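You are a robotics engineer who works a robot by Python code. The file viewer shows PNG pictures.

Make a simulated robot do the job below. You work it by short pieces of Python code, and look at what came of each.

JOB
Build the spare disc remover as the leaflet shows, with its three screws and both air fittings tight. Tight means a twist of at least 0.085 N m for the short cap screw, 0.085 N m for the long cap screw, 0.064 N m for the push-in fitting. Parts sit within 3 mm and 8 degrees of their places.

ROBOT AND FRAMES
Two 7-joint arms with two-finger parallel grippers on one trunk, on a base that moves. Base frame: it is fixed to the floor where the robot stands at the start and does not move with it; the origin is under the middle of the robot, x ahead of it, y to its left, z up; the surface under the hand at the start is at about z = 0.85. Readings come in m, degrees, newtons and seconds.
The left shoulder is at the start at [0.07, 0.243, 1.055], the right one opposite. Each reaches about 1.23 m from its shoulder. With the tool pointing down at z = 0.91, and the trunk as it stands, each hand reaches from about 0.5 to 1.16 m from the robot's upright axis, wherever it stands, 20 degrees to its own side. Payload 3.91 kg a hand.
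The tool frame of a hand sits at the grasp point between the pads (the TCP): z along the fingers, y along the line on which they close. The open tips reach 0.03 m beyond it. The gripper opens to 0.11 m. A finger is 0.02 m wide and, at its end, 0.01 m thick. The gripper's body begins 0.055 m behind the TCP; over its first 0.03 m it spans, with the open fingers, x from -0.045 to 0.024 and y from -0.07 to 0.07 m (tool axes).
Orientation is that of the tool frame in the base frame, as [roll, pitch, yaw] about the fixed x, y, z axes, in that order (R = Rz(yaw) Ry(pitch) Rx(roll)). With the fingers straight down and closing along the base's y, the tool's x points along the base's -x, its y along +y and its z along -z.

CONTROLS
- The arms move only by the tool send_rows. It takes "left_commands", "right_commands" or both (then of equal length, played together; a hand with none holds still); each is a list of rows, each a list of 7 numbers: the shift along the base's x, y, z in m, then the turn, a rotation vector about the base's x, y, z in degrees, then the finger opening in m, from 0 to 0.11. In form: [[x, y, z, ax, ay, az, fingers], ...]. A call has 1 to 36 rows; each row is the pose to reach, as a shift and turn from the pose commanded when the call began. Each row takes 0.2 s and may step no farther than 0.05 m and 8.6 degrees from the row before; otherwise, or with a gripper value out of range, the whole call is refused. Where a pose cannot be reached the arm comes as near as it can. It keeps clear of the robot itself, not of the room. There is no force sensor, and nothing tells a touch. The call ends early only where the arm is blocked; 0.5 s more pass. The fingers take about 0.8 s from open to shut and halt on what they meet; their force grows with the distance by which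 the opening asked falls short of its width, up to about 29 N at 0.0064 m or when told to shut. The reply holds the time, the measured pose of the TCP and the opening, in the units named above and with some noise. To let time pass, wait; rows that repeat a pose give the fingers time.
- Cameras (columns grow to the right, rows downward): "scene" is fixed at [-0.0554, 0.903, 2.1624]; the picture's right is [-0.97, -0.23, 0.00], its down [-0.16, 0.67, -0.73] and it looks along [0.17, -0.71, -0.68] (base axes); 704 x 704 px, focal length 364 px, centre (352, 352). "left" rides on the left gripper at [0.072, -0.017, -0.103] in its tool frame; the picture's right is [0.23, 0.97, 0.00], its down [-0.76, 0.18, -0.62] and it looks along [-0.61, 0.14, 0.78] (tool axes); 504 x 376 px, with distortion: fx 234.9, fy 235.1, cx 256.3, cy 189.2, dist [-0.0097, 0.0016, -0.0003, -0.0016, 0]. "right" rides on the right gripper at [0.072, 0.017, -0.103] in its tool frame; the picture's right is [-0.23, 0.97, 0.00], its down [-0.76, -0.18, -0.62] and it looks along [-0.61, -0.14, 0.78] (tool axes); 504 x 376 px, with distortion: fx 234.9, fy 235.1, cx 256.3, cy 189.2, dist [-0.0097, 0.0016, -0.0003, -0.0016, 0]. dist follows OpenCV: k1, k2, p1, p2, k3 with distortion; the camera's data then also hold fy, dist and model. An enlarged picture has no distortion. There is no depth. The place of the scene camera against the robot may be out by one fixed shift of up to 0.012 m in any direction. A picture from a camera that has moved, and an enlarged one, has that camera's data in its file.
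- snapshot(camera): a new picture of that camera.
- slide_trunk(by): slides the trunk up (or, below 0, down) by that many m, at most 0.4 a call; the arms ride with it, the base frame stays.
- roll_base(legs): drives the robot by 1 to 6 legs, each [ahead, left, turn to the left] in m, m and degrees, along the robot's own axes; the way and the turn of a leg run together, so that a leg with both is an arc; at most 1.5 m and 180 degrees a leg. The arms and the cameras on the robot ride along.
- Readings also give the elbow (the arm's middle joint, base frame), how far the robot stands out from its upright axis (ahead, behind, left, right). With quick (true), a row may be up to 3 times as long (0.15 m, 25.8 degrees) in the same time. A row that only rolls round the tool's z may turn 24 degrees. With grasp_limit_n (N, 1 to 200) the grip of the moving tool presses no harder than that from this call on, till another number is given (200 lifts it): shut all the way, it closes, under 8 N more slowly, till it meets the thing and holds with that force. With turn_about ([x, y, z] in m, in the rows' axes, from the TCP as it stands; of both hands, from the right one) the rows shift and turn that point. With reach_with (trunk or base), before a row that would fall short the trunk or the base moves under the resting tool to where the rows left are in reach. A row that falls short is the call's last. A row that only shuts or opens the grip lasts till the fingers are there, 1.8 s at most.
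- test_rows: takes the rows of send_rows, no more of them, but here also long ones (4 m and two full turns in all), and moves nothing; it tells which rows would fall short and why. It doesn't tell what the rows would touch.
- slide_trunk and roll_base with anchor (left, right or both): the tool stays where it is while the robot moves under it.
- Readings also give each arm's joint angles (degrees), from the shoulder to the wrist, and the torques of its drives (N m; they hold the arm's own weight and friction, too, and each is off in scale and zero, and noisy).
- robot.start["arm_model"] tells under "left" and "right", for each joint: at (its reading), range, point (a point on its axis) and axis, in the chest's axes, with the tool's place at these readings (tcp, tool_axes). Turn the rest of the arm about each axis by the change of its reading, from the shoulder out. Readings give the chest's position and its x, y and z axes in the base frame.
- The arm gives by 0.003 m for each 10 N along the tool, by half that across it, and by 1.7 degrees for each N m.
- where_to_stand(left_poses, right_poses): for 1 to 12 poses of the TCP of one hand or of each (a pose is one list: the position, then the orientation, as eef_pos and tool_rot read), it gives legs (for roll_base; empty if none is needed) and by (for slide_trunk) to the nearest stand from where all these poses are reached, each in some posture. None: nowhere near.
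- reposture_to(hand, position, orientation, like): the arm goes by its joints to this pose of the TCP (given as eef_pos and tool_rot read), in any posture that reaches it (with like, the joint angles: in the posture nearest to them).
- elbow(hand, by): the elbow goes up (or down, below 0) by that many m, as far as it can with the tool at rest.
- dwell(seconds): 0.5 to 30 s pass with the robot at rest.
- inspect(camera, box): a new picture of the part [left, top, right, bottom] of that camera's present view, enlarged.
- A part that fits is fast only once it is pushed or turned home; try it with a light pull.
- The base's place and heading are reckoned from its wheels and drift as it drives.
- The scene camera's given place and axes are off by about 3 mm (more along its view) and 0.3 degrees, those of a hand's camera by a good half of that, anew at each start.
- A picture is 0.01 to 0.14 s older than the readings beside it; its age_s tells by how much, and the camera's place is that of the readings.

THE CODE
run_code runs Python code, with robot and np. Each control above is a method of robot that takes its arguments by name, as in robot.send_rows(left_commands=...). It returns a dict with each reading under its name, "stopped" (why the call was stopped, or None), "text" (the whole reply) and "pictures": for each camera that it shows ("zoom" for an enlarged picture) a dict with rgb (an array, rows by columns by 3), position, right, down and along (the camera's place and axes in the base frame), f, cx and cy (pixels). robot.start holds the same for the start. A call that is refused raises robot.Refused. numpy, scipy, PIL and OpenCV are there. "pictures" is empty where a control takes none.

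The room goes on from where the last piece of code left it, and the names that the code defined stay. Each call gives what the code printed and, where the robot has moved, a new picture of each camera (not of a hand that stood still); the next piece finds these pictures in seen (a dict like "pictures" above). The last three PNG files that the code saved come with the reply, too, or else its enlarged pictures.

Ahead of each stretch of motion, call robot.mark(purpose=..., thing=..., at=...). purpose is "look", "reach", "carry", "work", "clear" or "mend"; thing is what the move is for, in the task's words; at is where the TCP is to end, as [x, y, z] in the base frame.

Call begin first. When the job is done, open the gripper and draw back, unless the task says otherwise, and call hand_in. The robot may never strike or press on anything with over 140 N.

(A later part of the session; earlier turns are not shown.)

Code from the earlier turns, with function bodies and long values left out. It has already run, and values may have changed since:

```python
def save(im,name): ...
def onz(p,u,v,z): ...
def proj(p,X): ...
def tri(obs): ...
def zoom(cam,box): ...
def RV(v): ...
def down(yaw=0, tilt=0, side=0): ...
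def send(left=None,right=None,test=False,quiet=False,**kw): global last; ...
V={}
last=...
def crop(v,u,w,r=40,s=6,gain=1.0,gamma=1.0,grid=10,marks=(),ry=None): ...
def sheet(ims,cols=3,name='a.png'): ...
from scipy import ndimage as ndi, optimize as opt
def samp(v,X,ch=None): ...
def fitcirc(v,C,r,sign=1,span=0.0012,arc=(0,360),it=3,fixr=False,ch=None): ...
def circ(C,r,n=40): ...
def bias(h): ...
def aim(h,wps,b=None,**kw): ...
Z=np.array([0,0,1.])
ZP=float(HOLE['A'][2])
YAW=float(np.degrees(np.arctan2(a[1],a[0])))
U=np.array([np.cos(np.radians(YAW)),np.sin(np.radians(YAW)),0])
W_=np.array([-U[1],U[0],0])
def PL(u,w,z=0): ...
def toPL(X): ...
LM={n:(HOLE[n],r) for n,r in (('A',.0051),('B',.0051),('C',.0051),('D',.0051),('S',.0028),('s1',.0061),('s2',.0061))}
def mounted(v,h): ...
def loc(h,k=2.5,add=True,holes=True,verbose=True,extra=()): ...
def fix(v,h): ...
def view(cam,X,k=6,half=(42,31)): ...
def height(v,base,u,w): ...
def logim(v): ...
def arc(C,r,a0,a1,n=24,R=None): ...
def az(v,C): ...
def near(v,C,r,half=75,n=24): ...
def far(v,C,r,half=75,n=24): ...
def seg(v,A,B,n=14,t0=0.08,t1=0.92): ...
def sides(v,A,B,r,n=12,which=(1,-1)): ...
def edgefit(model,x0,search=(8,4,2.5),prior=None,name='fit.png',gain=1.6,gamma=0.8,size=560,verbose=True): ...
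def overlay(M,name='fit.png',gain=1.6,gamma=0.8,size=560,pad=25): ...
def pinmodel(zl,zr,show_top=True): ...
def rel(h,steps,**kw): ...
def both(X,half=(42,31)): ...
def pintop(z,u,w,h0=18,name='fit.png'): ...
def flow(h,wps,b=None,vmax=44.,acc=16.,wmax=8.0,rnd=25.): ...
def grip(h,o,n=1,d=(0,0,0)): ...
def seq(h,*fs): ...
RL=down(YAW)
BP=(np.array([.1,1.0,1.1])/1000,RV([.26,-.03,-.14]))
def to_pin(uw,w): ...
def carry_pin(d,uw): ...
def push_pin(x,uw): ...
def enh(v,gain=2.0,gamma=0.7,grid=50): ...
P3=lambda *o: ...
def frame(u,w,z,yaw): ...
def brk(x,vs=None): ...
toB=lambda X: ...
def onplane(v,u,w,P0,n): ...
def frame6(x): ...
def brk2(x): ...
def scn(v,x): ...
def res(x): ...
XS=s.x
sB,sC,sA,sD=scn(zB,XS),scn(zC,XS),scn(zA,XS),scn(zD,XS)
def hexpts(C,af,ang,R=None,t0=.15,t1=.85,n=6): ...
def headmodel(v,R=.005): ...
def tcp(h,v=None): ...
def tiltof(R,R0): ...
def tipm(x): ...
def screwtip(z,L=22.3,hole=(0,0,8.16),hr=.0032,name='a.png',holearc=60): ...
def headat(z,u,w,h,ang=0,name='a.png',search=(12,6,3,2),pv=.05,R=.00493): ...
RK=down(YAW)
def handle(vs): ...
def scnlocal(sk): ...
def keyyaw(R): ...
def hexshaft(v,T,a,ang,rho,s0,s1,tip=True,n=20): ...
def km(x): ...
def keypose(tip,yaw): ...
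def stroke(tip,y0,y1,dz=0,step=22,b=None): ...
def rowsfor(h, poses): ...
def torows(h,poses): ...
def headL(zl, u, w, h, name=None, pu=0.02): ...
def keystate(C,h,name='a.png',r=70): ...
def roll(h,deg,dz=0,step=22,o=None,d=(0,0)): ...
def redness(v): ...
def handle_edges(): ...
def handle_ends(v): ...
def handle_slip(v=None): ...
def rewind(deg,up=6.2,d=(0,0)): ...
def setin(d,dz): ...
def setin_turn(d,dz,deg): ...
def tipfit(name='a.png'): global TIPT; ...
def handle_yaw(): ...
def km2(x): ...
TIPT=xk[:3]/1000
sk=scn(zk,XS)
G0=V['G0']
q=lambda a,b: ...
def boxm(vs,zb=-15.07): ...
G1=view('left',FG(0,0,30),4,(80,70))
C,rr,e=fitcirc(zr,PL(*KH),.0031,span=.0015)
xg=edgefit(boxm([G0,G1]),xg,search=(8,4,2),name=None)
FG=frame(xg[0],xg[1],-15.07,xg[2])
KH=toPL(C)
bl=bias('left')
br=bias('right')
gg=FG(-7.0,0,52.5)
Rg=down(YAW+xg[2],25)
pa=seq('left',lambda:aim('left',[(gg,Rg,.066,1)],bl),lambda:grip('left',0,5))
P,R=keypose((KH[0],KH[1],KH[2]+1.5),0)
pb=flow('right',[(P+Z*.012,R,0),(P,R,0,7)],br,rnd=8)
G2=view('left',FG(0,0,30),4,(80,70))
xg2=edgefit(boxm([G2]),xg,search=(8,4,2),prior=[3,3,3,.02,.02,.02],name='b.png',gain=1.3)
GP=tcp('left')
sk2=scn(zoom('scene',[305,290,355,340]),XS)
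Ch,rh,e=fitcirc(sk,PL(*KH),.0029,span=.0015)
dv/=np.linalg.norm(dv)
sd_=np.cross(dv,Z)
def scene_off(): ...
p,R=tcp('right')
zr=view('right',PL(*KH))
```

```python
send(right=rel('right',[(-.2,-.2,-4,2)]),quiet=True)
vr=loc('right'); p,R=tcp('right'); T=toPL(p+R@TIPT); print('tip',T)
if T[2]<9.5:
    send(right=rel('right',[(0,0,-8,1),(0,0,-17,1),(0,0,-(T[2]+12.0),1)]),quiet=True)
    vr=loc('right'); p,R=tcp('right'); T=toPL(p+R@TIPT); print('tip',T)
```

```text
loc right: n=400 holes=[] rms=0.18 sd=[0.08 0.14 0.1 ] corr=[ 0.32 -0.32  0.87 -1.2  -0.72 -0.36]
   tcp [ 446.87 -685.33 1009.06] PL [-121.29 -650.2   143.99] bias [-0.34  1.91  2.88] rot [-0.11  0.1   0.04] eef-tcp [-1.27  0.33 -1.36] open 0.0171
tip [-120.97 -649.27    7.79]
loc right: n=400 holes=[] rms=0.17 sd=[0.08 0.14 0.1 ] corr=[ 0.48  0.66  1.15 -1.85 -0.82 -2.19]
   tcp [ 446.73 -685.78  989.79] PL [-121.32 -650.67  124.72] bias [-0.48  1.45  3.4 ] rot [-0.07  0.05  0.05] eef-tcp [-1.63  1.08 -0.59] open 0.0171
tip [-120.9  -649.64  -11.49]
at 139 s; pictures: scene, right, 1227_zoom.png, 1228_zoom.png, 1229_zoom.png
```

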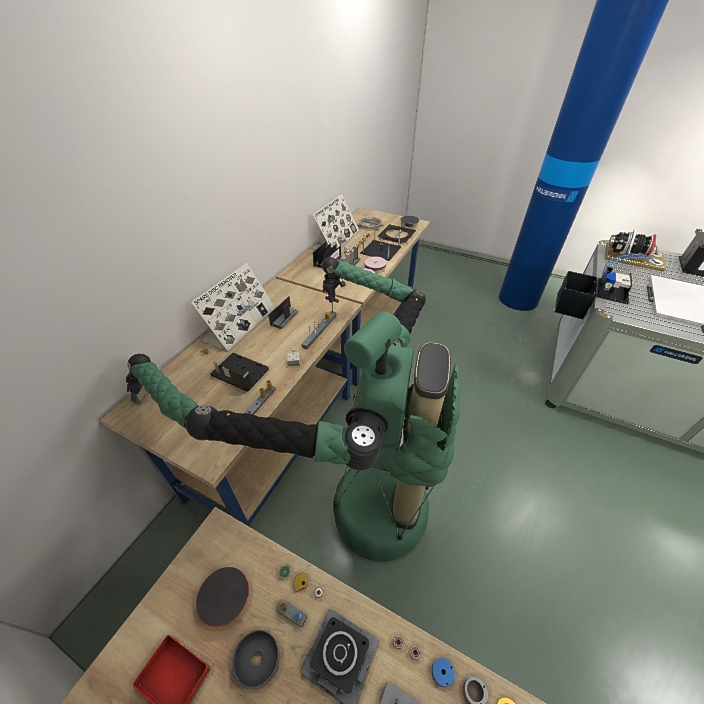

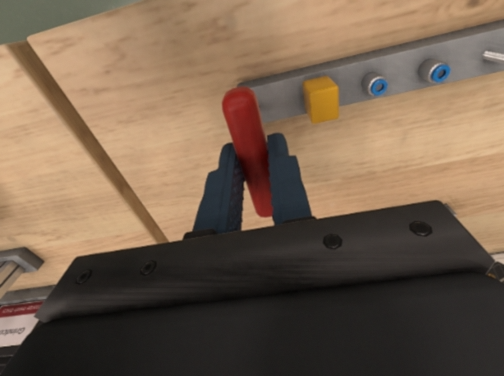

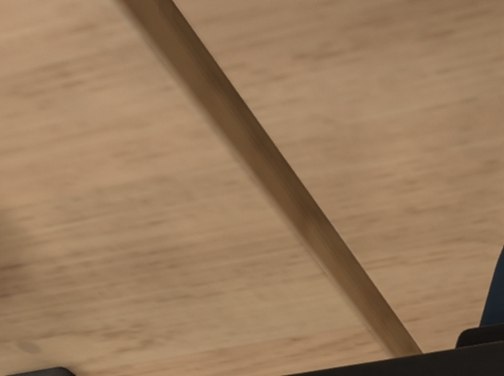

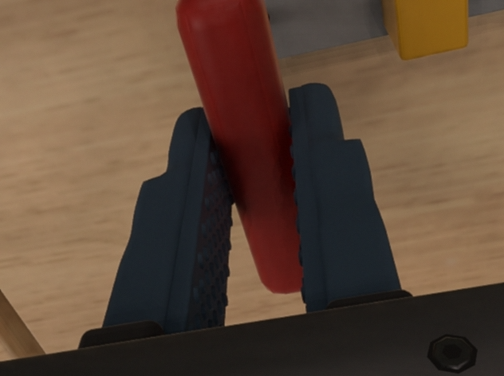

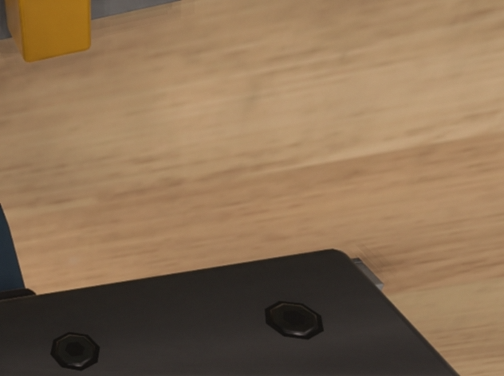

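```python
def held(h,o,Ro,pose=None):
    p,R=pose or tcp(h); return R.T@(o-p),R.T@Ro
def toolfor(hd,o,Ro):
    R=Ro@hd[1].T; return o-R@hd[0],R
RZ=lambda y:RV([0,0,YAW+y])
HG=held('left',PL(xg2[0],xg2[1],-15.07),RZ(xg2[2]),GP)
bl=bias('left'); br=bias('right')
robot.mark(purpose='clear',thing='hex key',at=PL(-121,-650,190).tolist())
send(right=grip('right',.04,1),quiet=True)
T=lambda u,w,z,y:toolfor(HG,PL(u,w,z),RZ(y))
pa=flow('left',[(*T(368,274,20,26),0,16),(*T(290,200,100,45),0),(*T(100,0,125,88),0),(*T(80,-12,100,90),0),(*T(80,-12,21.5,90),0,22)],(np.array([.3,1.2,1.0])/1000,bl[1]),rnd=20)
pb=flow('right',[(PL(-121,-650,195),RK,.06,25)],br)
r=send(left=pa,right=pb,test=True); assert 'every row' in r['text']
robot.mark(purpose='carry',thing='grey block',at=T(80,-12,0,90)[0].tolist())
send(left=pa,right=pb,quiet=True)
vl=loc('left'); p,R=tcp('left'); o=p+R@HG[0]; print('block pred',toPL(o),tiltof(R@HG[1],RZ(90)),last['left_opening'])
G3=view('left',o+Z*.02,4,(80,75)); save(enh(G3,1.6,.8),'a.png')
```

```text
every row is in reach
loc left: n=210 holes=[] rms=0.53 sd=[0.11 0.13 0.08] corr=[-0.05 -0.36 -1.02 -0.43 -0.98  1.  ]
   tcp [ 790.08 -118.49  938.45] PL [ 80.23 -18.94  73.38] bias [0.49 1.36 1.01] rot [-0.05  0.23  0.1 ] eef-tcp [ 0.52 -0.61 -0.15] open 0.0598
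block pred [ 80.06 -12.01  21.48] [-0.21  0.13  0.09] 0.0598
at 145 s; pictures: scene, right, left, a.png
```

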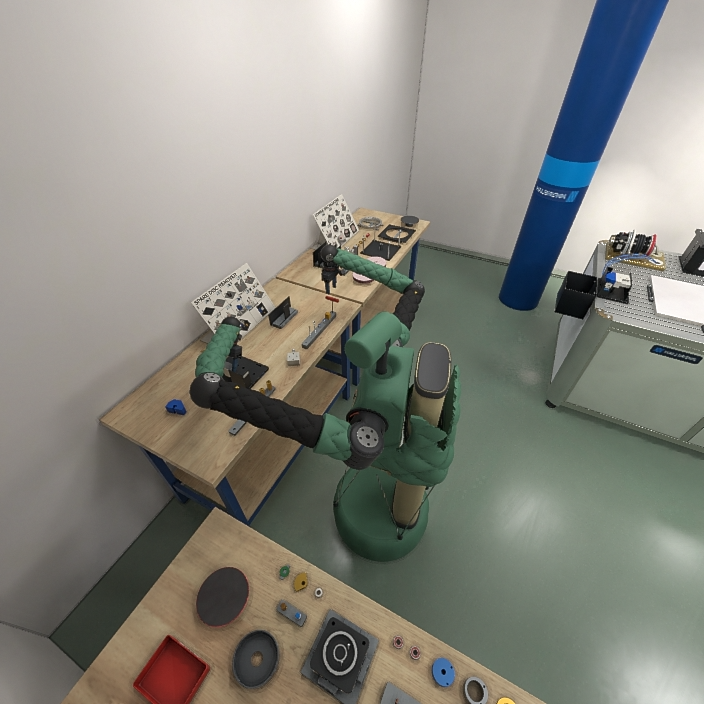

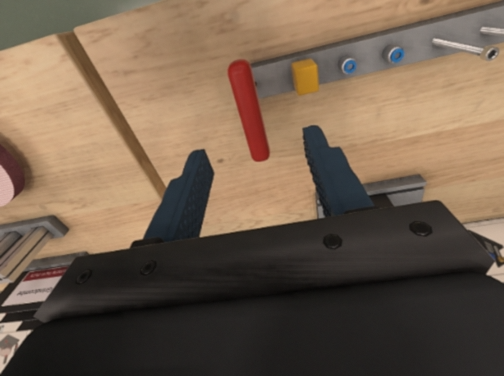

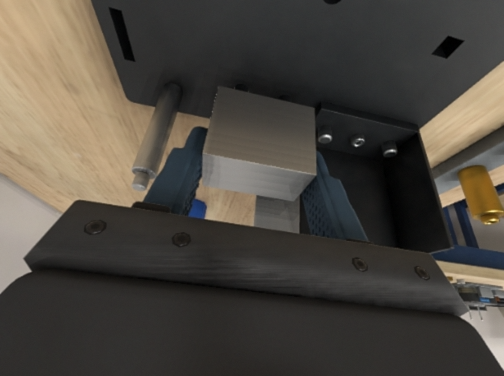

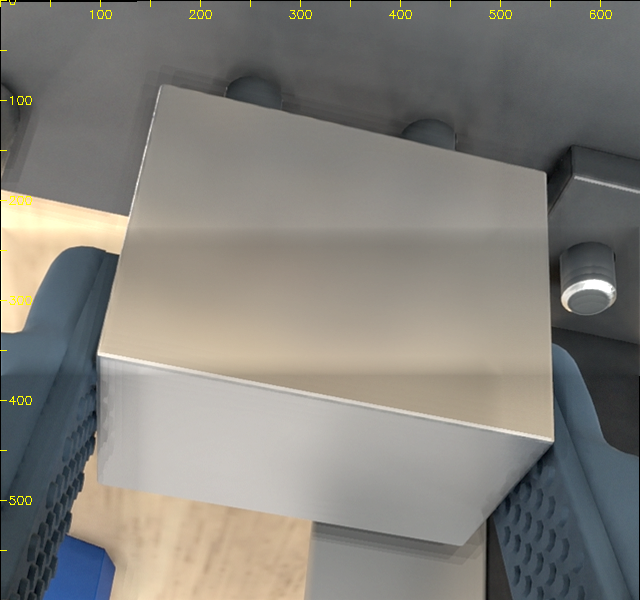

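```python
def box6(x):
    F,R=frame6(x); a,b,H=18.2,30,48.4; v=G3
    return [seg(v,F(-a,-b,0),F(-a,b,0)),seg(v,F(-a,-b,H),F(-a,b,H)),seg(v,F(a,-b,H),F(a,b,H)),seg(v,F(-a,b,H),F(a,b,H)),seg(v,F(-a,-b,0),F(-a,-b,H)),seg(v,F(-a,b,0),F(-a,b,H))]
x=edgefit(box6,[*toPL(o),90,0,0],search=(5,3,2),prior=[1,1,.3,.5,.3,.5],name='a.png')
for u in (64,96): edgefit(lambda x:[near(G3,PL(x[0],x[1],0),.0051,50)],[u,-12],search=(4,2),name=None)
for u in (28,-28): edgefit(lambda x:[far(V['lastleft'],PL(x[0],x[1],17),.005,80)],[u,0],search=(3,2),name=None)
V['post1']=view('left',PL(144,4,50),6,(42,62))
```

```text
fit [ 80.   -12.11  21.67  90.21   0.11  -0.13] sd [0.04 0.04 0.04 0.09 0.06 0.04] res px [0.0, 0.0, 0.2, 0.5, 0.3, 0.3]
fit [ 64.04 -12.36] sd [0.04 0.03] res px [0.1]
fit [ 95.66 -12.61] sd [0.06 0.03] res px [0.4]
fit [27.81 -0.05] sd [0.06 0.06] res px [0.1]
fit [-28.04   0.08] sd [0.08 0.08] res px [0.3]
at 145 s; pictures: a.png
```

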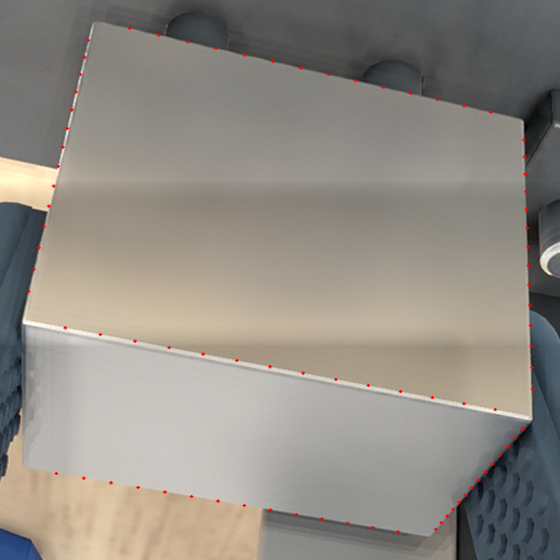

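```python
send(left=rel('left',[(-.1,-.15,-3,1),(-.1,-.15,-7.5,1)]),quiet=True)
vl=loc('left'); p,R=tcp('left'); o=toPL(p+R@HG[0]); print(o)
if o[2]<15.5:
    send(left=rel('left',[(0,0,-6,1),(0,0,-o[2]+1,1),(0,0,-o[2]-3,1)]),quiet=True)
    vl=loc('left'); p,R=tcp('left'); o=p+R@HG[0]; print(toPL(o))
    G3=view('left',o+Z*.02,4,(80,75)); x=edgefit(box6,[*toPL(o),90,0,0],search=(5,3,2),prior=[1,1,.5,.5,.3,.5],name='a.png')
else: save(np.zeros((8,8,3)),'a.png')
```

```text
loc left: n=195 holes=[] rms=0.69 sd=[0.13 0.17 0.23] corr=[-0.77 -0.21 -0.29  1.62 -0.75  0.88]
   tcp [ 789.98 -118.54  931.21] PL [ 80.15 -19.01  66.15] bias [0.52 1.44 1.28] rot [-0.13  0.22  0.04] eef-tcp [-1.98  0.14 -0.71] open 0.0598
[ 80.01 -12.15  14.24]
loc left: n=117 holes=[] rms=1.28 sd=[0.15 0.17 0.21] corr=[ 0.01 -0.76 -0.49  0.65  0.4   0.68]
   tcp [ 790.13 -118.95  916.93] PL [ 80.39 -19.38  51.86] bias [0.67 1.02 4.23] rot [0.16 0.02 0.07] eef-tcp [-0.53 -1.05 -0.23] open 0.0598
[ 80.37 -12.21  -0.01]
fit [ 80.24 -12.16   0.1   90.33   0.05  -0.42] sd [0.05 0.05 0.04 0.09 0.06 0.04] res px [0.2, 0.0, 0.3, 0.8, 0.3, 0.2]
at 146 s; pictures: scene, left, a.png
```

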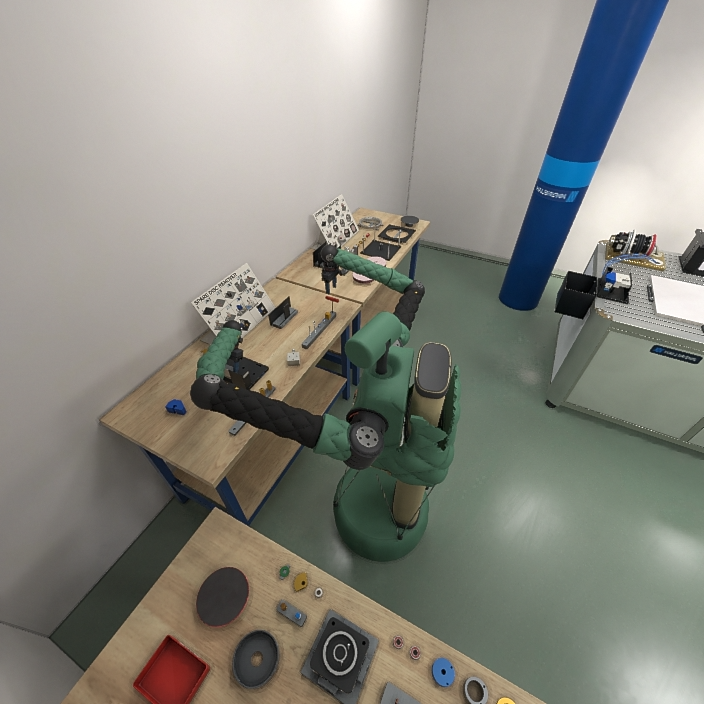

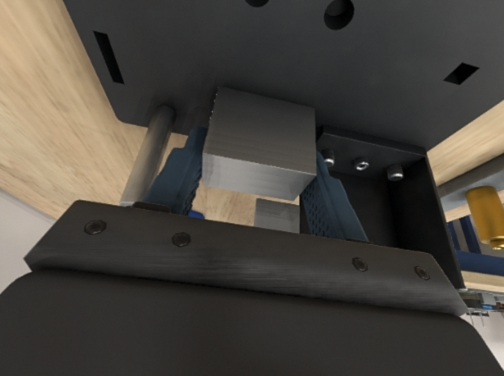

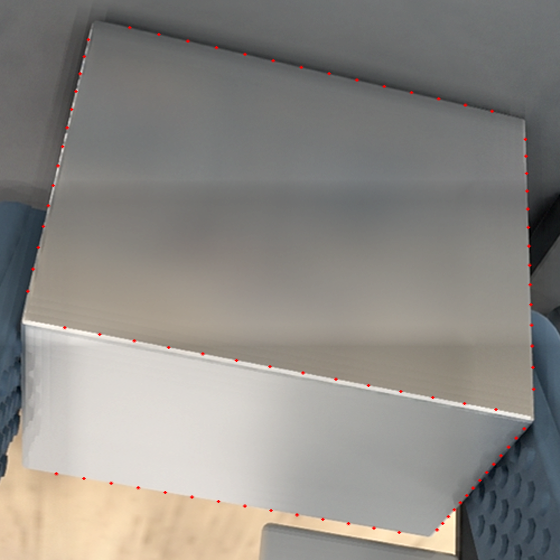

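```python
def spm(vs):
    def m(x):
        u,w,H,r,h2,r2,zb=x; M=[]
        for v in vs:
            M+=sides(v,PL(u,w,5),PL(u,w,H-3),r/1000)+[far(v,PL(u,w,H-.5),r/1000,70),near(v,PL(u,w,zb),r/1000,60),(v,arc(PL(u,w,H+h2),r2/1000,0,345))]
        return M
    return m
for q2,q3 in (((540,372),(152,178)),((137,287),(32,155))):
    X,e=tri([(V['L2h'],*q2),(V['L3'],q3[0]*3,q3[1]*3)]); print(toPL(X),e)
SP=[]
for w in (19.7,-30.3):
    SP.append(edgefit(spm([V['L2h'],V['L3']]),[-135,w,46,11,6,5.2,-2],search=(10,6,3,2),name='a.png' if w>0 else 'b.png',gain=1.3))
```

```text
[-136.57   19.93   53.36] [0.0001414574053366925, 0.00014145740533668988]
[-135.48  -31.25   50.93] [0.0003721966740151456, 0.00037219667401515026]
fit [-134.6    18.92   45.55   10.9     6.61    4.68   -1.68] sd [0.06 0.03 0.1  0.02 0.06 0.02 0.16] res px [0.2, 1.4, 0.5, 0.2, 0.6, 0.7, 0.6, 0.6, 0.3, 0.5]
fit [-135.16  -30.88   46.24   10.92    6.05    5.1    -0.19] sd [0.03 0.03 0.06 0.02 0.04 0.02 0.09] res px [0.3, 0.4, 0.3, 0.1, 0.3, 1.2, 1.2, 1.2, 0.5, 0.8]
at 146 s; pictures: a.png, b.png
```

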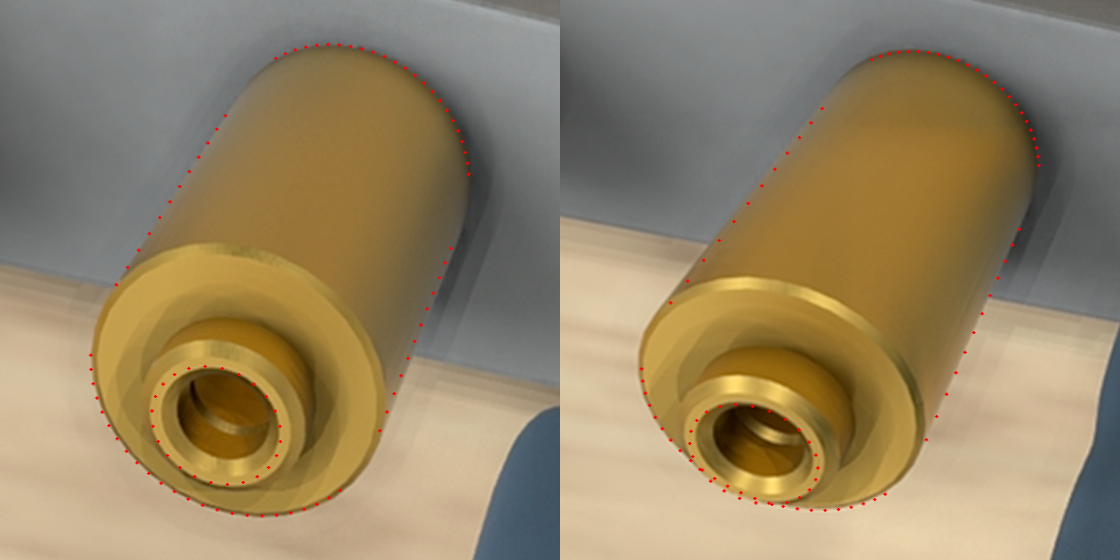

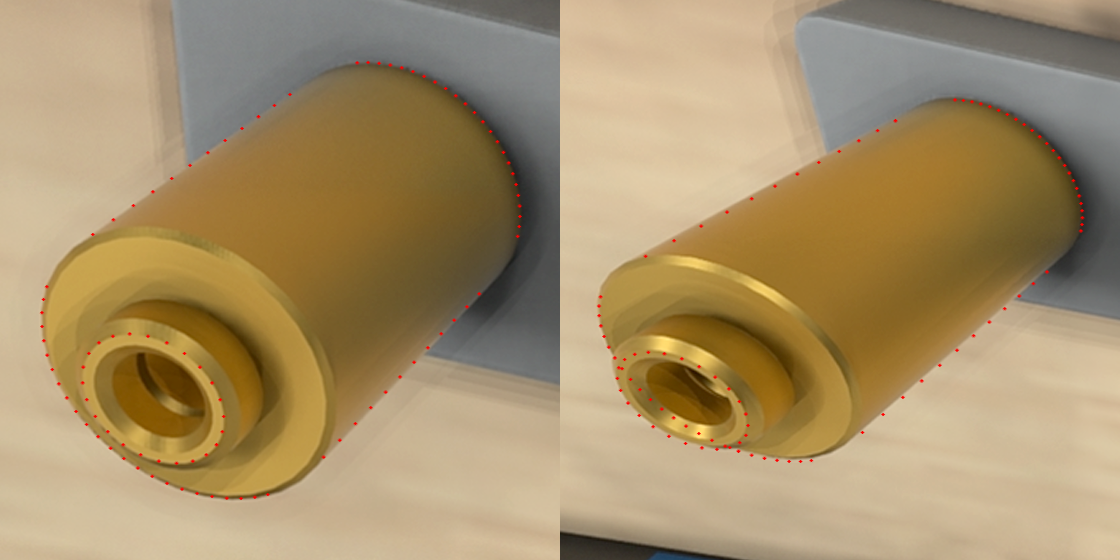

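```python
def rect(v,u,w,lu,lw,z=0,yaw=0,which=(0,1,2,3)):
    F=frame(u,w,z,yaw); c=[F(-lu/2,-lw/2,0),F(lu/2,-lw/2,0),F(lu/2,lw/2,0),F(-lu/2,lw/2,0)]
    return [seg(v,c[i],c[(i+1)%4],10,.15,.85) for i in which]
RECT={}
for n,v,qs in [('sq',V['R2h'],[(867,144),(919,133),(916,167),(865,178)]),('slotF',V['R2h'],[(52,114),(211,75),(224,101),(69,140)]),('slotE',V['R2h'],[(120,405),(146,401),(195,464),(171,468)]),('slotN',V['R2'],[(874,184),(964,163),(962,179),(875,199)])]:
    P=toPL(np.array([onz(v,*q,ZP) for q in qs])); c=P.mean(0); l=np.sort(P,0); l=(l[2:].mean(0)-l[:2].mean(0))
    vs=[v] if n=='slotE' else [v,V['L0']]
    RECT[n]=edgefit(lambda x:sum([rect(a,*x) for a in vs],[]),[c[0],c[1],l[0],l[1]],search=(4,2),name=None)
def postm(x):
    u,w,H,r,H2,r2=x; M=[]
    for v in (V['R2h'],V['post1']):
        M+=sides(v,PL(u,w,25),PL(u,w,H-3),r/1000)+sides(v,PL(u,w,H+4),PL(u,w,H2-2),r2/1000,n=5)+[far(v,PL(u,w,H2-.8),r2/1000,60),near(v,PL(u,w,H-.5),r/1000,60)]
    return M
xp=edgefit(postm,[144.3,3.5,69.5,6,79.5,3.7],search=(8,4,2),name='a.png',gain=1.2)
```

```text
fit [-10.08 -72.05  10.33  10.23] sd [0.02 0.03 0.05 0.06] res px [0.1, 0.0, 0.0, 0.1, 0.1, 0.0, 0.0, 0.2]
fit [ 129.98 -129.16   30.6     6.52] sd [0.02 0.02 0.04 0.05] res px [0.1, 0.0, 0.1, 0.1, 0.2, 0.2, 0.2, 0.2]
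fit [170.02 -30.12   6.52  30.39] sd [0.03 0.05 0.07 0.09] res px [0.0, 0.0, 0.0, 0.0]
fit [   5.99 -129.15   30.41    6.37] sd [0.03 0.04 0.07 0.08] res px [0.2, 0.0, 0.0, 0.0, 0.3, 0.1, 0.0, 0.0]
fit [143.71   0.79  72.25   6.91  79.39   3.96] sd [0.1  0.3  0.14 0.02 0.13 0.02] res px [0.1, 0.0, 0.0, 0.0, 0.4, 0.1, 0.0, 0.3, 0.4, 0.3, 1.0, 0.4]
at 146 s; pictures: a.png
```

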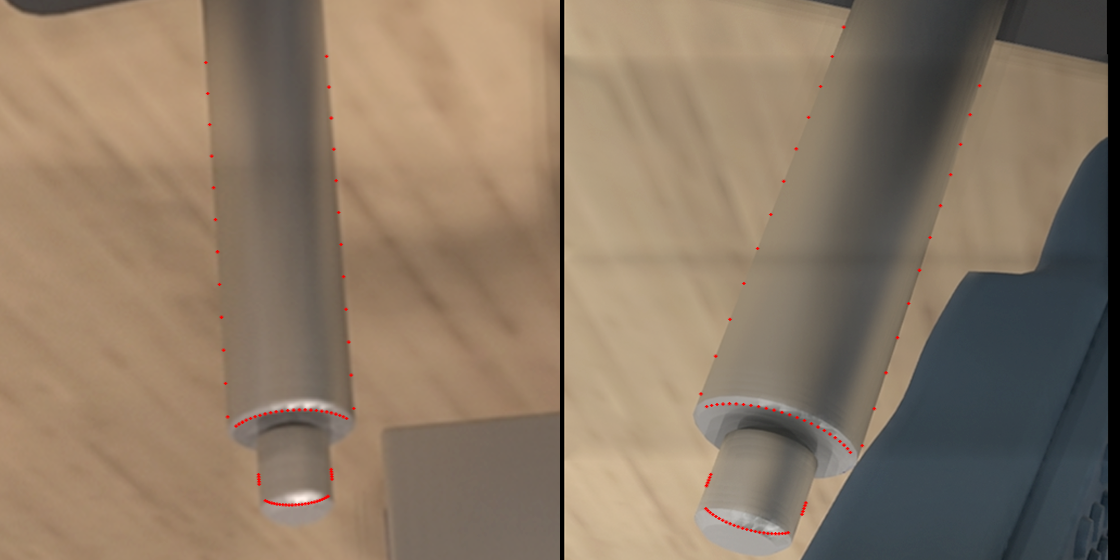

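```python
def rect_ok(v,x):
    u,w,lu,lw=x; inn=samp(v,np.array([PL(u+a*lu*.3,w+b*lw*.25) for a in (-1,0,1) for b in (-1,0,1)]))
    P=np.concatenate([P for _,P in rect(v,u,w,lu+4,lw+4)]); q=proj(v,P)
    if q.min()<8 or q[:,0].max()>v['rgb'].shape[1]-8 or q[:,1].max()>v['rgb'].shape[0]-8: return False
    go=samp(v,P); return np.median(inn)<0.8*np.median(go) and go.max()<1.35*np.median(go) and go.min()>0.7*np.median(go) and np.median(go)<120
def plateoff(v):
    o={}
    for n,x in RECT.items():
        if rect_ok(v,x): o[n]=(edgefit(lambda y:rect(v,x[0]+y[0],x[1]+y[1],x[2],x[3]),[0,0],search=(4,2),name=None,verbose=False)).round(2).tolist()
    for n,(C,r) in LM.items():
        q=proj(v,C)
        if 15<q[0]<v['rgb'].shape[1]-15 and 15<q[1]<v['rgb'].shape[0]-15:
            gi=samp(v,circ(C,r*0.3)); go=samp(v,circ(C,r+0.002))
            if np.median(gi)<0.75*np.median(go) and go.max()<1.35*np.median(go) and go.min()>0.7*np.median(go): o[n]=(toPL(fitcirc(v,C,r)[0])-toPL(C))[:2].round(2).tolist()
    print('plate landmarks off by',o); return o
def spacer_fit(z,u,w,H=45.93,free=False,name='a.png',zb=None):
    def m(x):
        M=sides(z,PL(x[0],x[1],x[2]-44),PL(x[0],x[1],x[2]-26),.01092)+[far(z,PL(x[0],x[1],x[2]-.5),.01092,45),near(z,PL(x[0],x[1],x[2]-.5),.01092,35),near(z,PL(x[0],x[1],x[2]-47.5),.01092,45)]
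        return M
    return edgefit(m,[u,w,H],search=(12,6,3,2),prior=[3,3,2 if free else .03],name=name,gain=1.3)
bl=bias('left'); g=PL(-135.2,-30.8,56)
robot.mark(purpose='clear',thing='grey block',at=PL(80,-45,115).tolist())
send(left=grip('left',.072,1,(0,0,2.5)),quiet=True)
robot.mark(purpose='reach',thing='brass spacer',at=g.tolist())
BR=(np.array([-.8,1.3,1.6])/1000,RV([.0,.0,.0]))
send(left=flow('left',[(PL(80,-45,120),None,.072,30),(PL(-20,-70,150),down(YAW+40,10),.05),(g+Z*.055,RL,.036),(g,RL,.036,20)],BR),quiet=True)
vl=loc('left'); z=view('left',PL(-135.2,-30.8,30),6,(42,50)); x=spacer_fit(z,-135.2,-30.8); spacer_fit(z,-135.2,-30.8,free=True,name=None);
```

```text
loc left: n=400 holes=[] rms=0.23 sd=[0.07 0.07 0.08] corr=[-0.16  0.16 -0.11  1.7  -0.74 -0.27]
   tcp [578.52 -80.54 920.37] PL [-134.34  -31.39   55.3 ] bias [-0.1   0.53  0.9 ] rot [ 0.11 -0.16  0.23] eef-tcp [-0.32  0.24 -0.57] open 0.0361
fit [-134.42  -30.83   44.87] sd [0.04 0.02 0.06] res px [1.0, 1.7, 0.1, 2.1, 0.2]
fit [-134.42  -30.83   44.86] sd [0.04 0.03 0.06] res px [1.0, 1.8, 0.1, 2.1, 0.2]
at 151 s; pictures: scene, left, a.png
```

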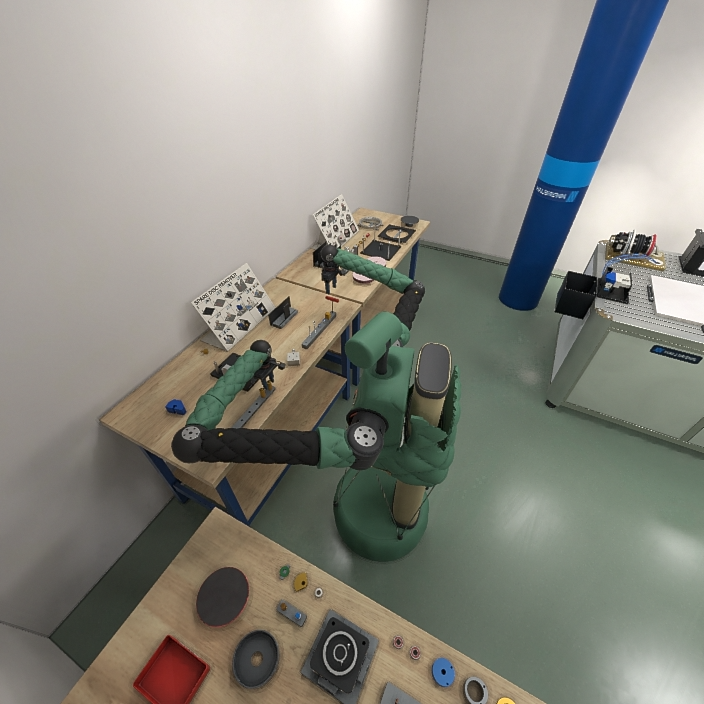

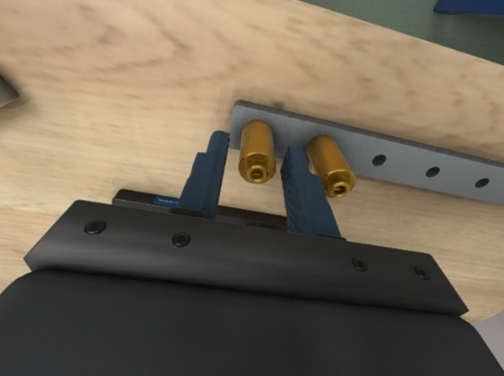

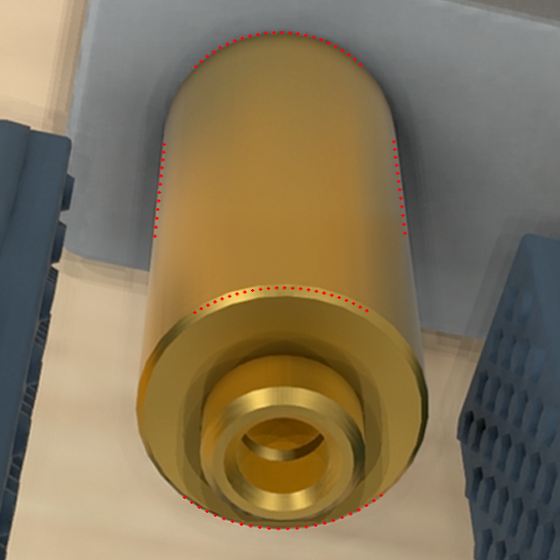

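```python
import inspect as _i
def _loss(npri):
    def rho(z):
        r=np.stack([np.log1p(z),1/(1+z),-1/(1+z)**2]); r[0,-npri:]=z[-npri:]; r[1,-npri:]=1; r[2,-npri:]=0; return r
    return rho
_ls=opt.least_squares
def edgefit(model,x0,search=(8,4,2.5),prior=None,name='fit.png',gain=1.6,gamma=0.8,size=560,verbose=True):
    x=np.array(x0,float); x0=x.copy(); prior=np.full(len(x),50.) if prior is None else np.array(prior,float)
    for S in search:
        T=[]
        for v,P in model(x):
            q=proj(v,P); t=np.gradient(q,axis=0); t/=np.linalg.norm(t,axis=1,keepdims=True)+1e-9; n=np.stack([-t[:,1],t[:,0]],1)
            s=np.arange(-S-1,S+1.01,0.25); L=logim(v); I=0
            for o in (-1.5,0,1.5):
                Q=q[:,None]+s[None,:,None]*n[:,None]+o*t[:,None]
                I=I+np.stack([ndi.map_coordinates(L[...,c],[Q[...,1],Q[...,0]],order=1,mode='nearest') for c in range(3)],-1)/3
            G=np.linalg.norm(ndi.gaussian_filter1d(I,2.5,axis=1,order=1),axis=2)[:,4:-4]*4; ss=s[4:-4]
            G=ndi.gaussian_filter1d(G,0.8,axis=0,mode='nearest')
            j=(G*np.exp(-0.5*(ss/(1.2*S))**2)).argmax(1); g=G[np.arange(len(q)),j]
            ins=(q[:,0]>2)&(q[:,1]>2)&(q[:,0]<L.shape[1]-3)&(q[:,1]<L.shape[0]-3)
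            w=np.clip(g/0.04,0,1)*(j>0)*(j<len(ss)-1)*ins
            T.append((q+ss[j][:,None]*n,n,w))
        def res(x): return np.concatenate([((proj(v,P)-t)*n).sum(1)*w/max(0.5,S/6) for (v,P),(t,n,w) in zip(model(x),T)]+[(x-x0)/prior*2])
        sol=opt.least_squares(res,x,loss=_loss(len(x)),f_scale=1.5); x=sol.x
    M=model(x)
    if verbose: print('fit',x.round(2),'res px',[round(float(np.median(np.abs(((proj(v,P)-t)*n).sum(1)))),1) for (v,P),(t,n,w) in zip(M,T)])
    if name: overlay(M,name,gain,gamma,size)
    return x
def spm(vs):
    def m(x):
        u,w,H,r,zb=x; M=[]
        for v in vs: M+=sides(v,PL(u,w,5),PL(u,w,H-3),r/1000)+[far(v,PL(u,w,H-.5),r/1000,85),near(v,PL(u,w,zb),r/1000,60)]
        return M
    return m
xsp=edgefit(spm([z,V['L2h'],V['L3']]),[-135.1,-30.8,46,11,-1.5],search=(6,3,2),name='a.png',gain=1.3,size=450)
edgefit(spm([z]),xsp,search=(4,2),prior=[.01,1,5,1,5],name=None)
for w in (69.2,119.2):
    C,rr,e=fitcirc(vl,PL(-135.16,w,-2.07),.0052); print(toPL(C),rr*2000)
```

```text
fit [-135.26  -30.98   45.96   10.96   -0.22] res px [0.2, 0.5, 0.2, 0.0, 1.3, 0.9, 1.0, 0.3, 0.4, 0.5, 0.5, 0.3]
fit [-135.26  -30.98   45.88   10.97   -0.21] res px [0.2, 0.2, 0.0, 0.0]
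[-134.62   69.78   -2.07] 10.844732367756484
[-134.56  120.17   -2.07] 10.823943882725922
at 151 s; pictures: a.png
```

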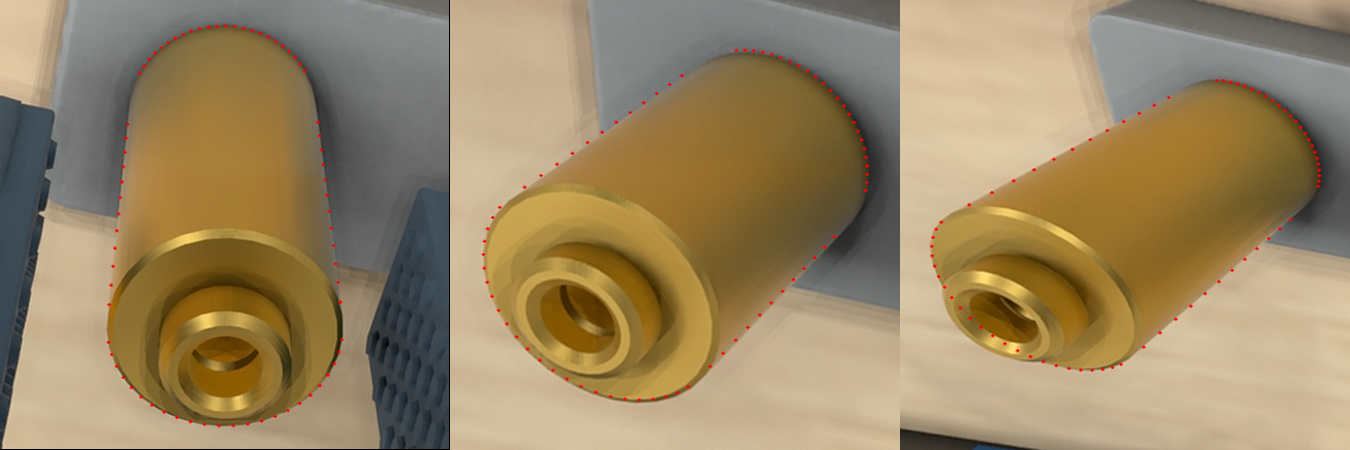

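```python
def spfit(z,u,w,H,name='a.png',pz=.03):
    def m(x):
        a=lambda h:PL(x[0]+x[3]*(x[2]-h)/47,x[1]+x[4]*(x[2]-h)/47,h)
        return sides(z,a(x[2]-45),a(x[2]-33),.01097)+[far(z,a(x[2]-.5),.01097,40),near(z,a(x[2]-46.2),.01097,60)]
    return edgefit(m,[u,w,H,0,0],search=(10,5,2),prior=[3,3,pz,.2,.2],name=name,gain=1.3)
def carry_spacer(c,uw,hover):
    b=bias('left'); g=PL(c[0],c[1],55.8)
    send(left=seq('left',lambda:aim('left',[(g,RL,0.026,1)],b),lambda:grip('left',0,1)),quiet=True); print('grip',last['left_opening'])
    loc('left'); z=view('left',PL(c[0],c[1],25),6,(42,50)); x=spfit(z,c[0],c[1],45.96,name=None)
    hd=held('left',PL(x[0],x[1],45.96),RZ(0)); T=lambda u,w,z:toolfor(hd,PL(u,w,z+47),RZ(0))
    robot.mark(purpose='carry',thing='brass spacer',at=T(*uw,0)[0].tolist())
    rows=flow('left',[(*T(x[0],x[1],14),0,10),(*T(x[0],x[1],36),0),(*T(-70,-81,45),0),(*T(uw[0],uw[1],42),0),(*T(*uw,hover),0,16)],b,rnd=15)
    n=len(rows); rows=[(p+(b[0]-BP[0])*np.clip((i-2)/(n-6),0,1),R,o) for i,(p,R,o) in enumerate(rows)]
    send(left=rows,quiet=True)
    return hd
def spacer_state(hd,name='a.png'):
    v=loc('left'); off=plateoff(v); p,R=tcp('left'); o=toPL(p+R@hd[0]); print('pred top',o,tiltof(R@hd[1],RZ(0)))
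    z=view('left',PL(o[0],o[1],o[2]-25),6,(42,52)); x=spfit(z,*o,name=name); print('bottom',(x[0]+x[3]).round(2),(x[1]+x[4]).round(2),(x[2]-47).round(2)); return x,z
hs=carry_spacer((-135.26,-30.98),(98,-81.08),14)
x,z=spacer_state(hs)
sk2=scn(zoom('scene',[215,345,270,400]),XS); save(crop(sk2,*proj(sk2,PL(98,-81,25)),120,2.5,1.5,.8,0),'b.png')
```

```text
grip 0.021
loc left: n=400 holes=[] rms=0.26 sd=[0.07 0.08 0.08] corr=[-1.09  0.06 -0.52  1.49 -0.73 -0.03]
   tcp [578.18 -79.59 920.89] PL [-134.89  -30.54   55.82] bias [0.36 0.87 0.92] rot [ 0.27 -0.27 -0.04] eef-tcp [-1.38  0.19 -0.69] open 0.021
fit [-135.52  -30.37   45.96    0.02    0.01] res px [1.6, 0.2, 0.0, 0.1]
loc left: n=400 holes=['s1'] rms=0.27 sd=[0.08 0.07 0.08] corr=[-0.1   1.47 -0.44  1.03  0.35  0.08]
   tcp [ 793.93 -183.05  935.26] PL [ 99.04 -80.82  70.19] bias [0.59 1.32 0.43] rot [ 0.16 -0.08  0.18] eef-tcp [ 0.07  0.95 -1.76] open 0.021
plate landmarks off by {'slotF': [-0.04, 0.01], 's1': [-0.02, 0.0]}
pred top [ 98.39 -80.65  60.33] [ 0.05  0.08 -0.04]
fit [ 98.48 -80.64  60.33  -0.09  -0.01] res px [1.8, 0.5, 0.0, 0.2]
bottom 98.38 -80.66 13.33
at 155 s; pictures: scene, left, a.png, b.png
```

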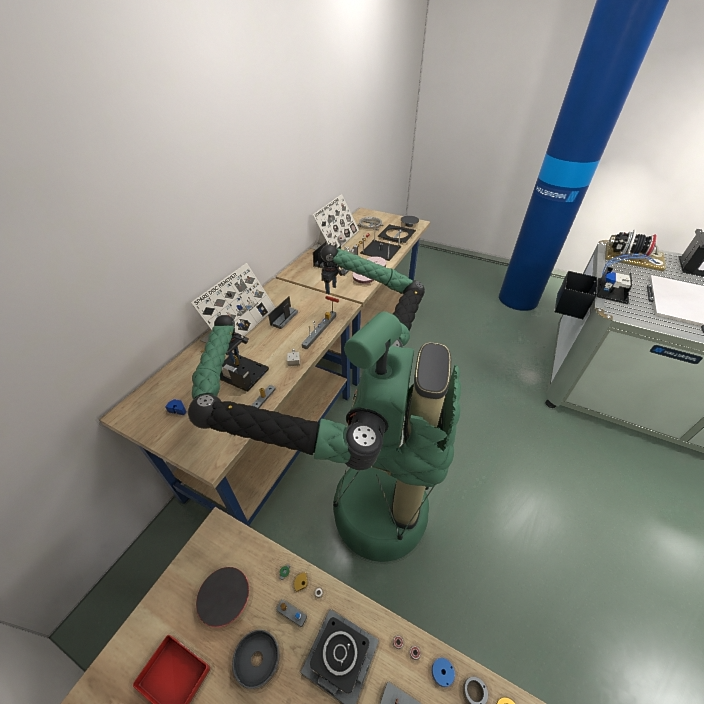

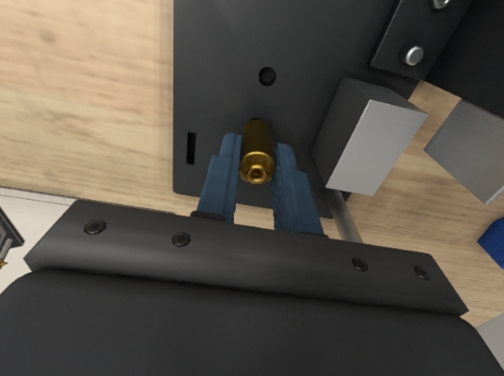

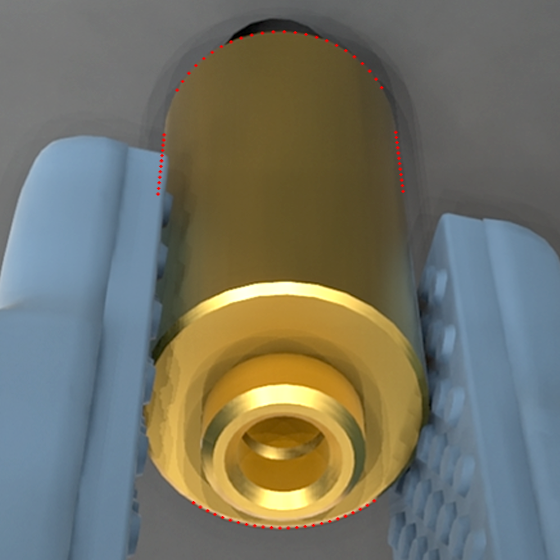

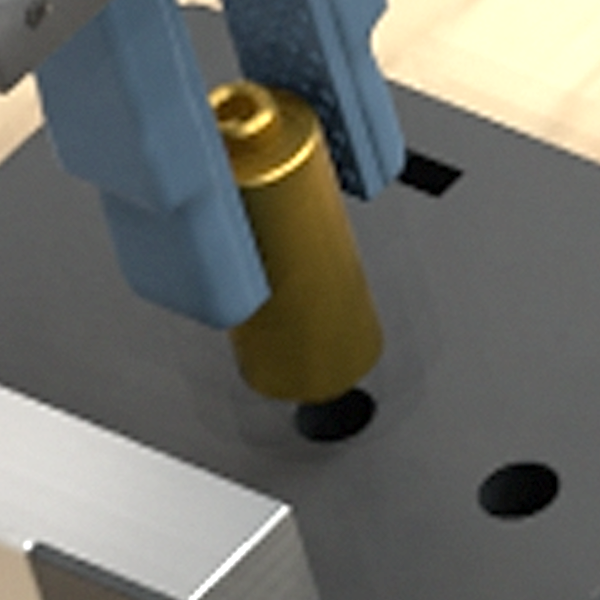

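```python
def push_spacer(x,uw,hd):
    du,dw=uw[0]-x[0]-x[3],uw[1]-x[1]-x[4]; h=x[2]-47
    send(left=rel('left',[(du,dw,-h+7,1),(du,dw,-h+4.5,1),(du,dw,-h,1),(du,dw,-h-3,1)]),quiet=True)
    return spacer_state(hd)
x,z=push_spacer(x,(98,-81.08),hs)
```

```text
loc left: n=400 holes=['s1'] rms=0.28 sd=[0.08 0.07 0.08] corr=[ 0.08  1.11 -0.44  2.35  0.25  0.84]
   tcp [ 793.57 -183.69  921.78] PL [ 98.84 -81.53  56.71] bias [0.71 1.   3.28] rot [ 0.14 -0.17  0.21] eef-tcp [-1.77  0.79  0.72] open 0.021
plate landmarks off by {'slotF': [-0.05, 0.02], 's1': [-0.02, 0.03]}
pred top [ 98.21 -81.36  46.85] [ 0.04 -0.01 -0.02]
fit [ 98.25 -81.35  46.85  -0.05   0.06] res px [1.8, 0.2, 0.0, 0.0]
bottom 98.21 -81.29 -0.15
at 156 s; pictures: scene, left, a.png
```

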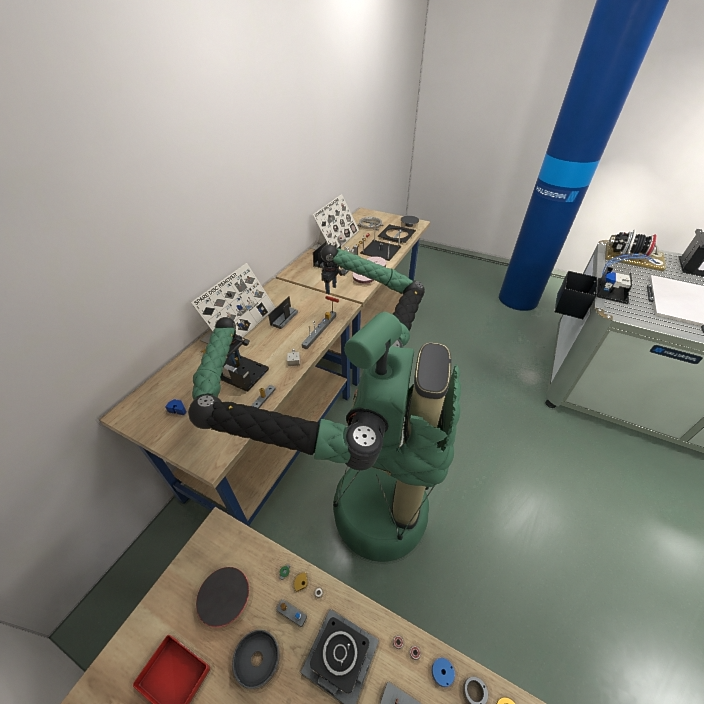

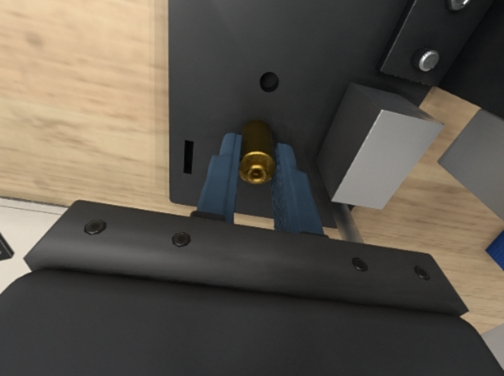

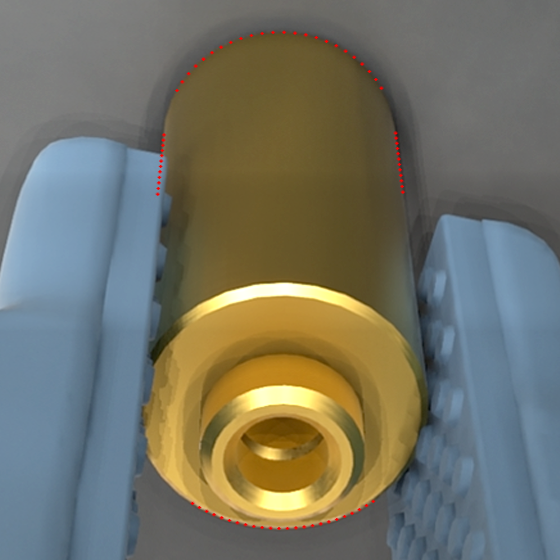

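```python
LM.pop('s2')
g=PL(-135.2,19.0,56)
robot.mark(purpose='clear',thing='brass spacer',at=PL(98,-81,95).tolist())
send(left=grip('left',.036,1,(0,0,2.5)),quiet=True)
robot.mark(purpose='reach',thing='brass spacer',at=g.tolist())
BR=(np.array([-.5,1.0,1.2])/1000,RV([.15,-.15,.1]))
send(left=flow('left',[(PL(98,-81,100),RL,.036,30),(PL(-70,-81,110),RL,.036),(g+Z*.05,RL,.036),(g,RL,.036,20)],BR),quiet=True)
vl=loc('left'); z=view('left',PL(-135.2,19,25),6,(42,50)); xs2=spfit(z,-135.2,19,45.96,name=None)
save(enh(V['cylR1'],1.5,.8),'a.png')
```

```text
loc left: n=400 holes=[] rms=0.23 sd=[0.07 0.08 0.08] corr=[-0.55 -0.17 -0.45  1.38  0.44  0.86]
   tcp [590.12 -30.91 920.98] PL [-134.64   19.58   55.91] bias [0.18 1.43 1.11] rot [-0.18 -0.03 -0.09] eef-tcp [-0.82 -0.29 -0.58] open 0.0363
fit [-135.26   18.92   45.96    0.06    0.12] res px [0.1, 0.2, 0.0, 0.2]
at 159 s; pictures: scene, left, a.png
```

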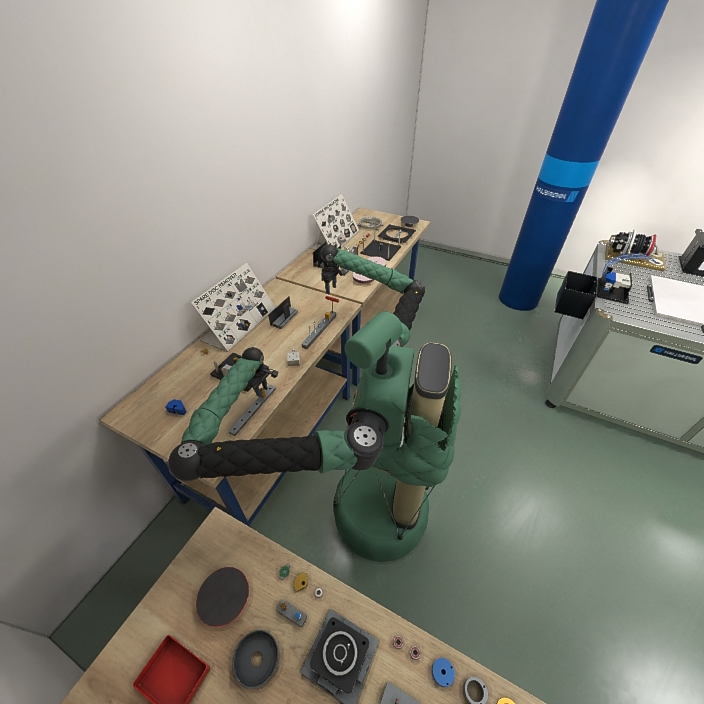

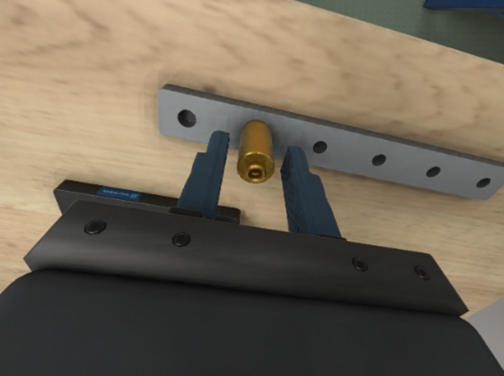

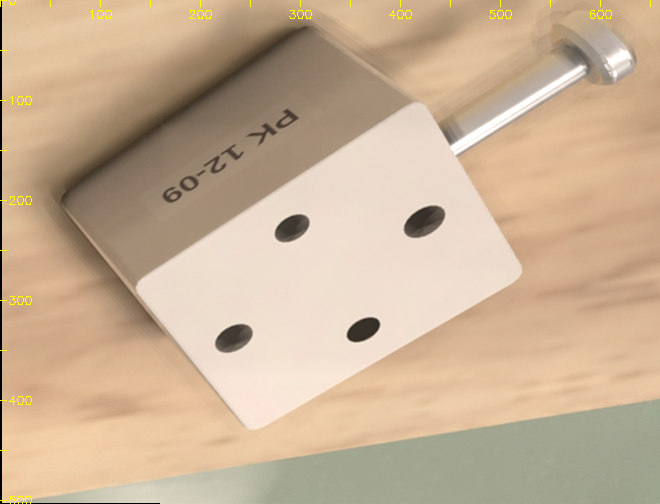

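```python
hs=carry_spacer(xs2[:2],(62.0,-81.06),9)
x,z=spacer_state(hs)
c=V['cylR1']
for z_ in (24,25,27):
    P=toPL(np.array([onz(c,*q,ZP+z_/1000) for q in ((292,228),(363,329),(424,221),(234,338))])); print(z_,P[:,:2].ravel(),np.linalg.norm(P[0]-P[1]),np.linalg.norm(P[2]-P[3]))
print(P3((c,424,221),(V['R4'],819,621)),P3((c,363,329),(sB,268,551)),P3((c,292,228),(sB,221,555)))
```

```text
grip 0.0209
loc left: n=400 holes=[] rms=0.22 sd=[0.07 0.08 0.07] corr=[-0.32  0.77 -0.7   1.05  0.16  1.25]
   tcp [589.35 -31.83 921.15] PL [-135.17   18.51   56.08] bias [0.17 1.01 1.39] rot [ 0.13 -0.25  0.24] eef-tcp [-0.45  1.53 -0.85] open 0.0209
fit [-135.29   18.69   45.96    0.11    0.25] res px [1.5, 0.1, 0.2, 0.1]
loc left: n=366 holes=[] rms=0.23 sd=[0.11 0.12 0.11] corr=[0.72 0.83 0.82 0.47 0.18 0.16]
   tcp [ 758.55 -175.61  931.54] PL [ 62.9  -81.83  66.47] bias [0.72 0.24 1.45] rot [ 0.07 -0.01 -0.07] eef-tcp [-1.25  0.81 -0.14] open 0.0209
plate landmarks off by {'slotF': [-0.04, 0.0]}
pred top [ 62.77 -81.61  56.35] [0.25 0.02 0.02]
fit [ 62.82 -81.48  56.35   0.05   0.32] res px [1.4, 0.1, 0.1, 0.1]
bottom 62.86 -81.17 9.35
24 [-111.01 -230.54 -140.62 -250.52 -115.16 -256.17 -137.01 -224.1 ] 35.72047732043905 38.80602272843741
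25 [-110.27 -229.89 -139.77 -249.79 -114.41 -255.41 -136.17 -223.48] 35.58454720802277 38.6396493255309
27 [-108.81 -228.58 -138.06 -248.32 -112.91 -253.9  -134.5  -222.22] 35.28781801131942 38.33732515447577
(array([-115.75, -256.65,   23.34]), 0.09) (array([-140.96, -250.77,   23.55]), 0.06) (array([-111.06, -230.42,   23.76]), 0.23)
at 163 s; pictures: scene, left, a.png
```

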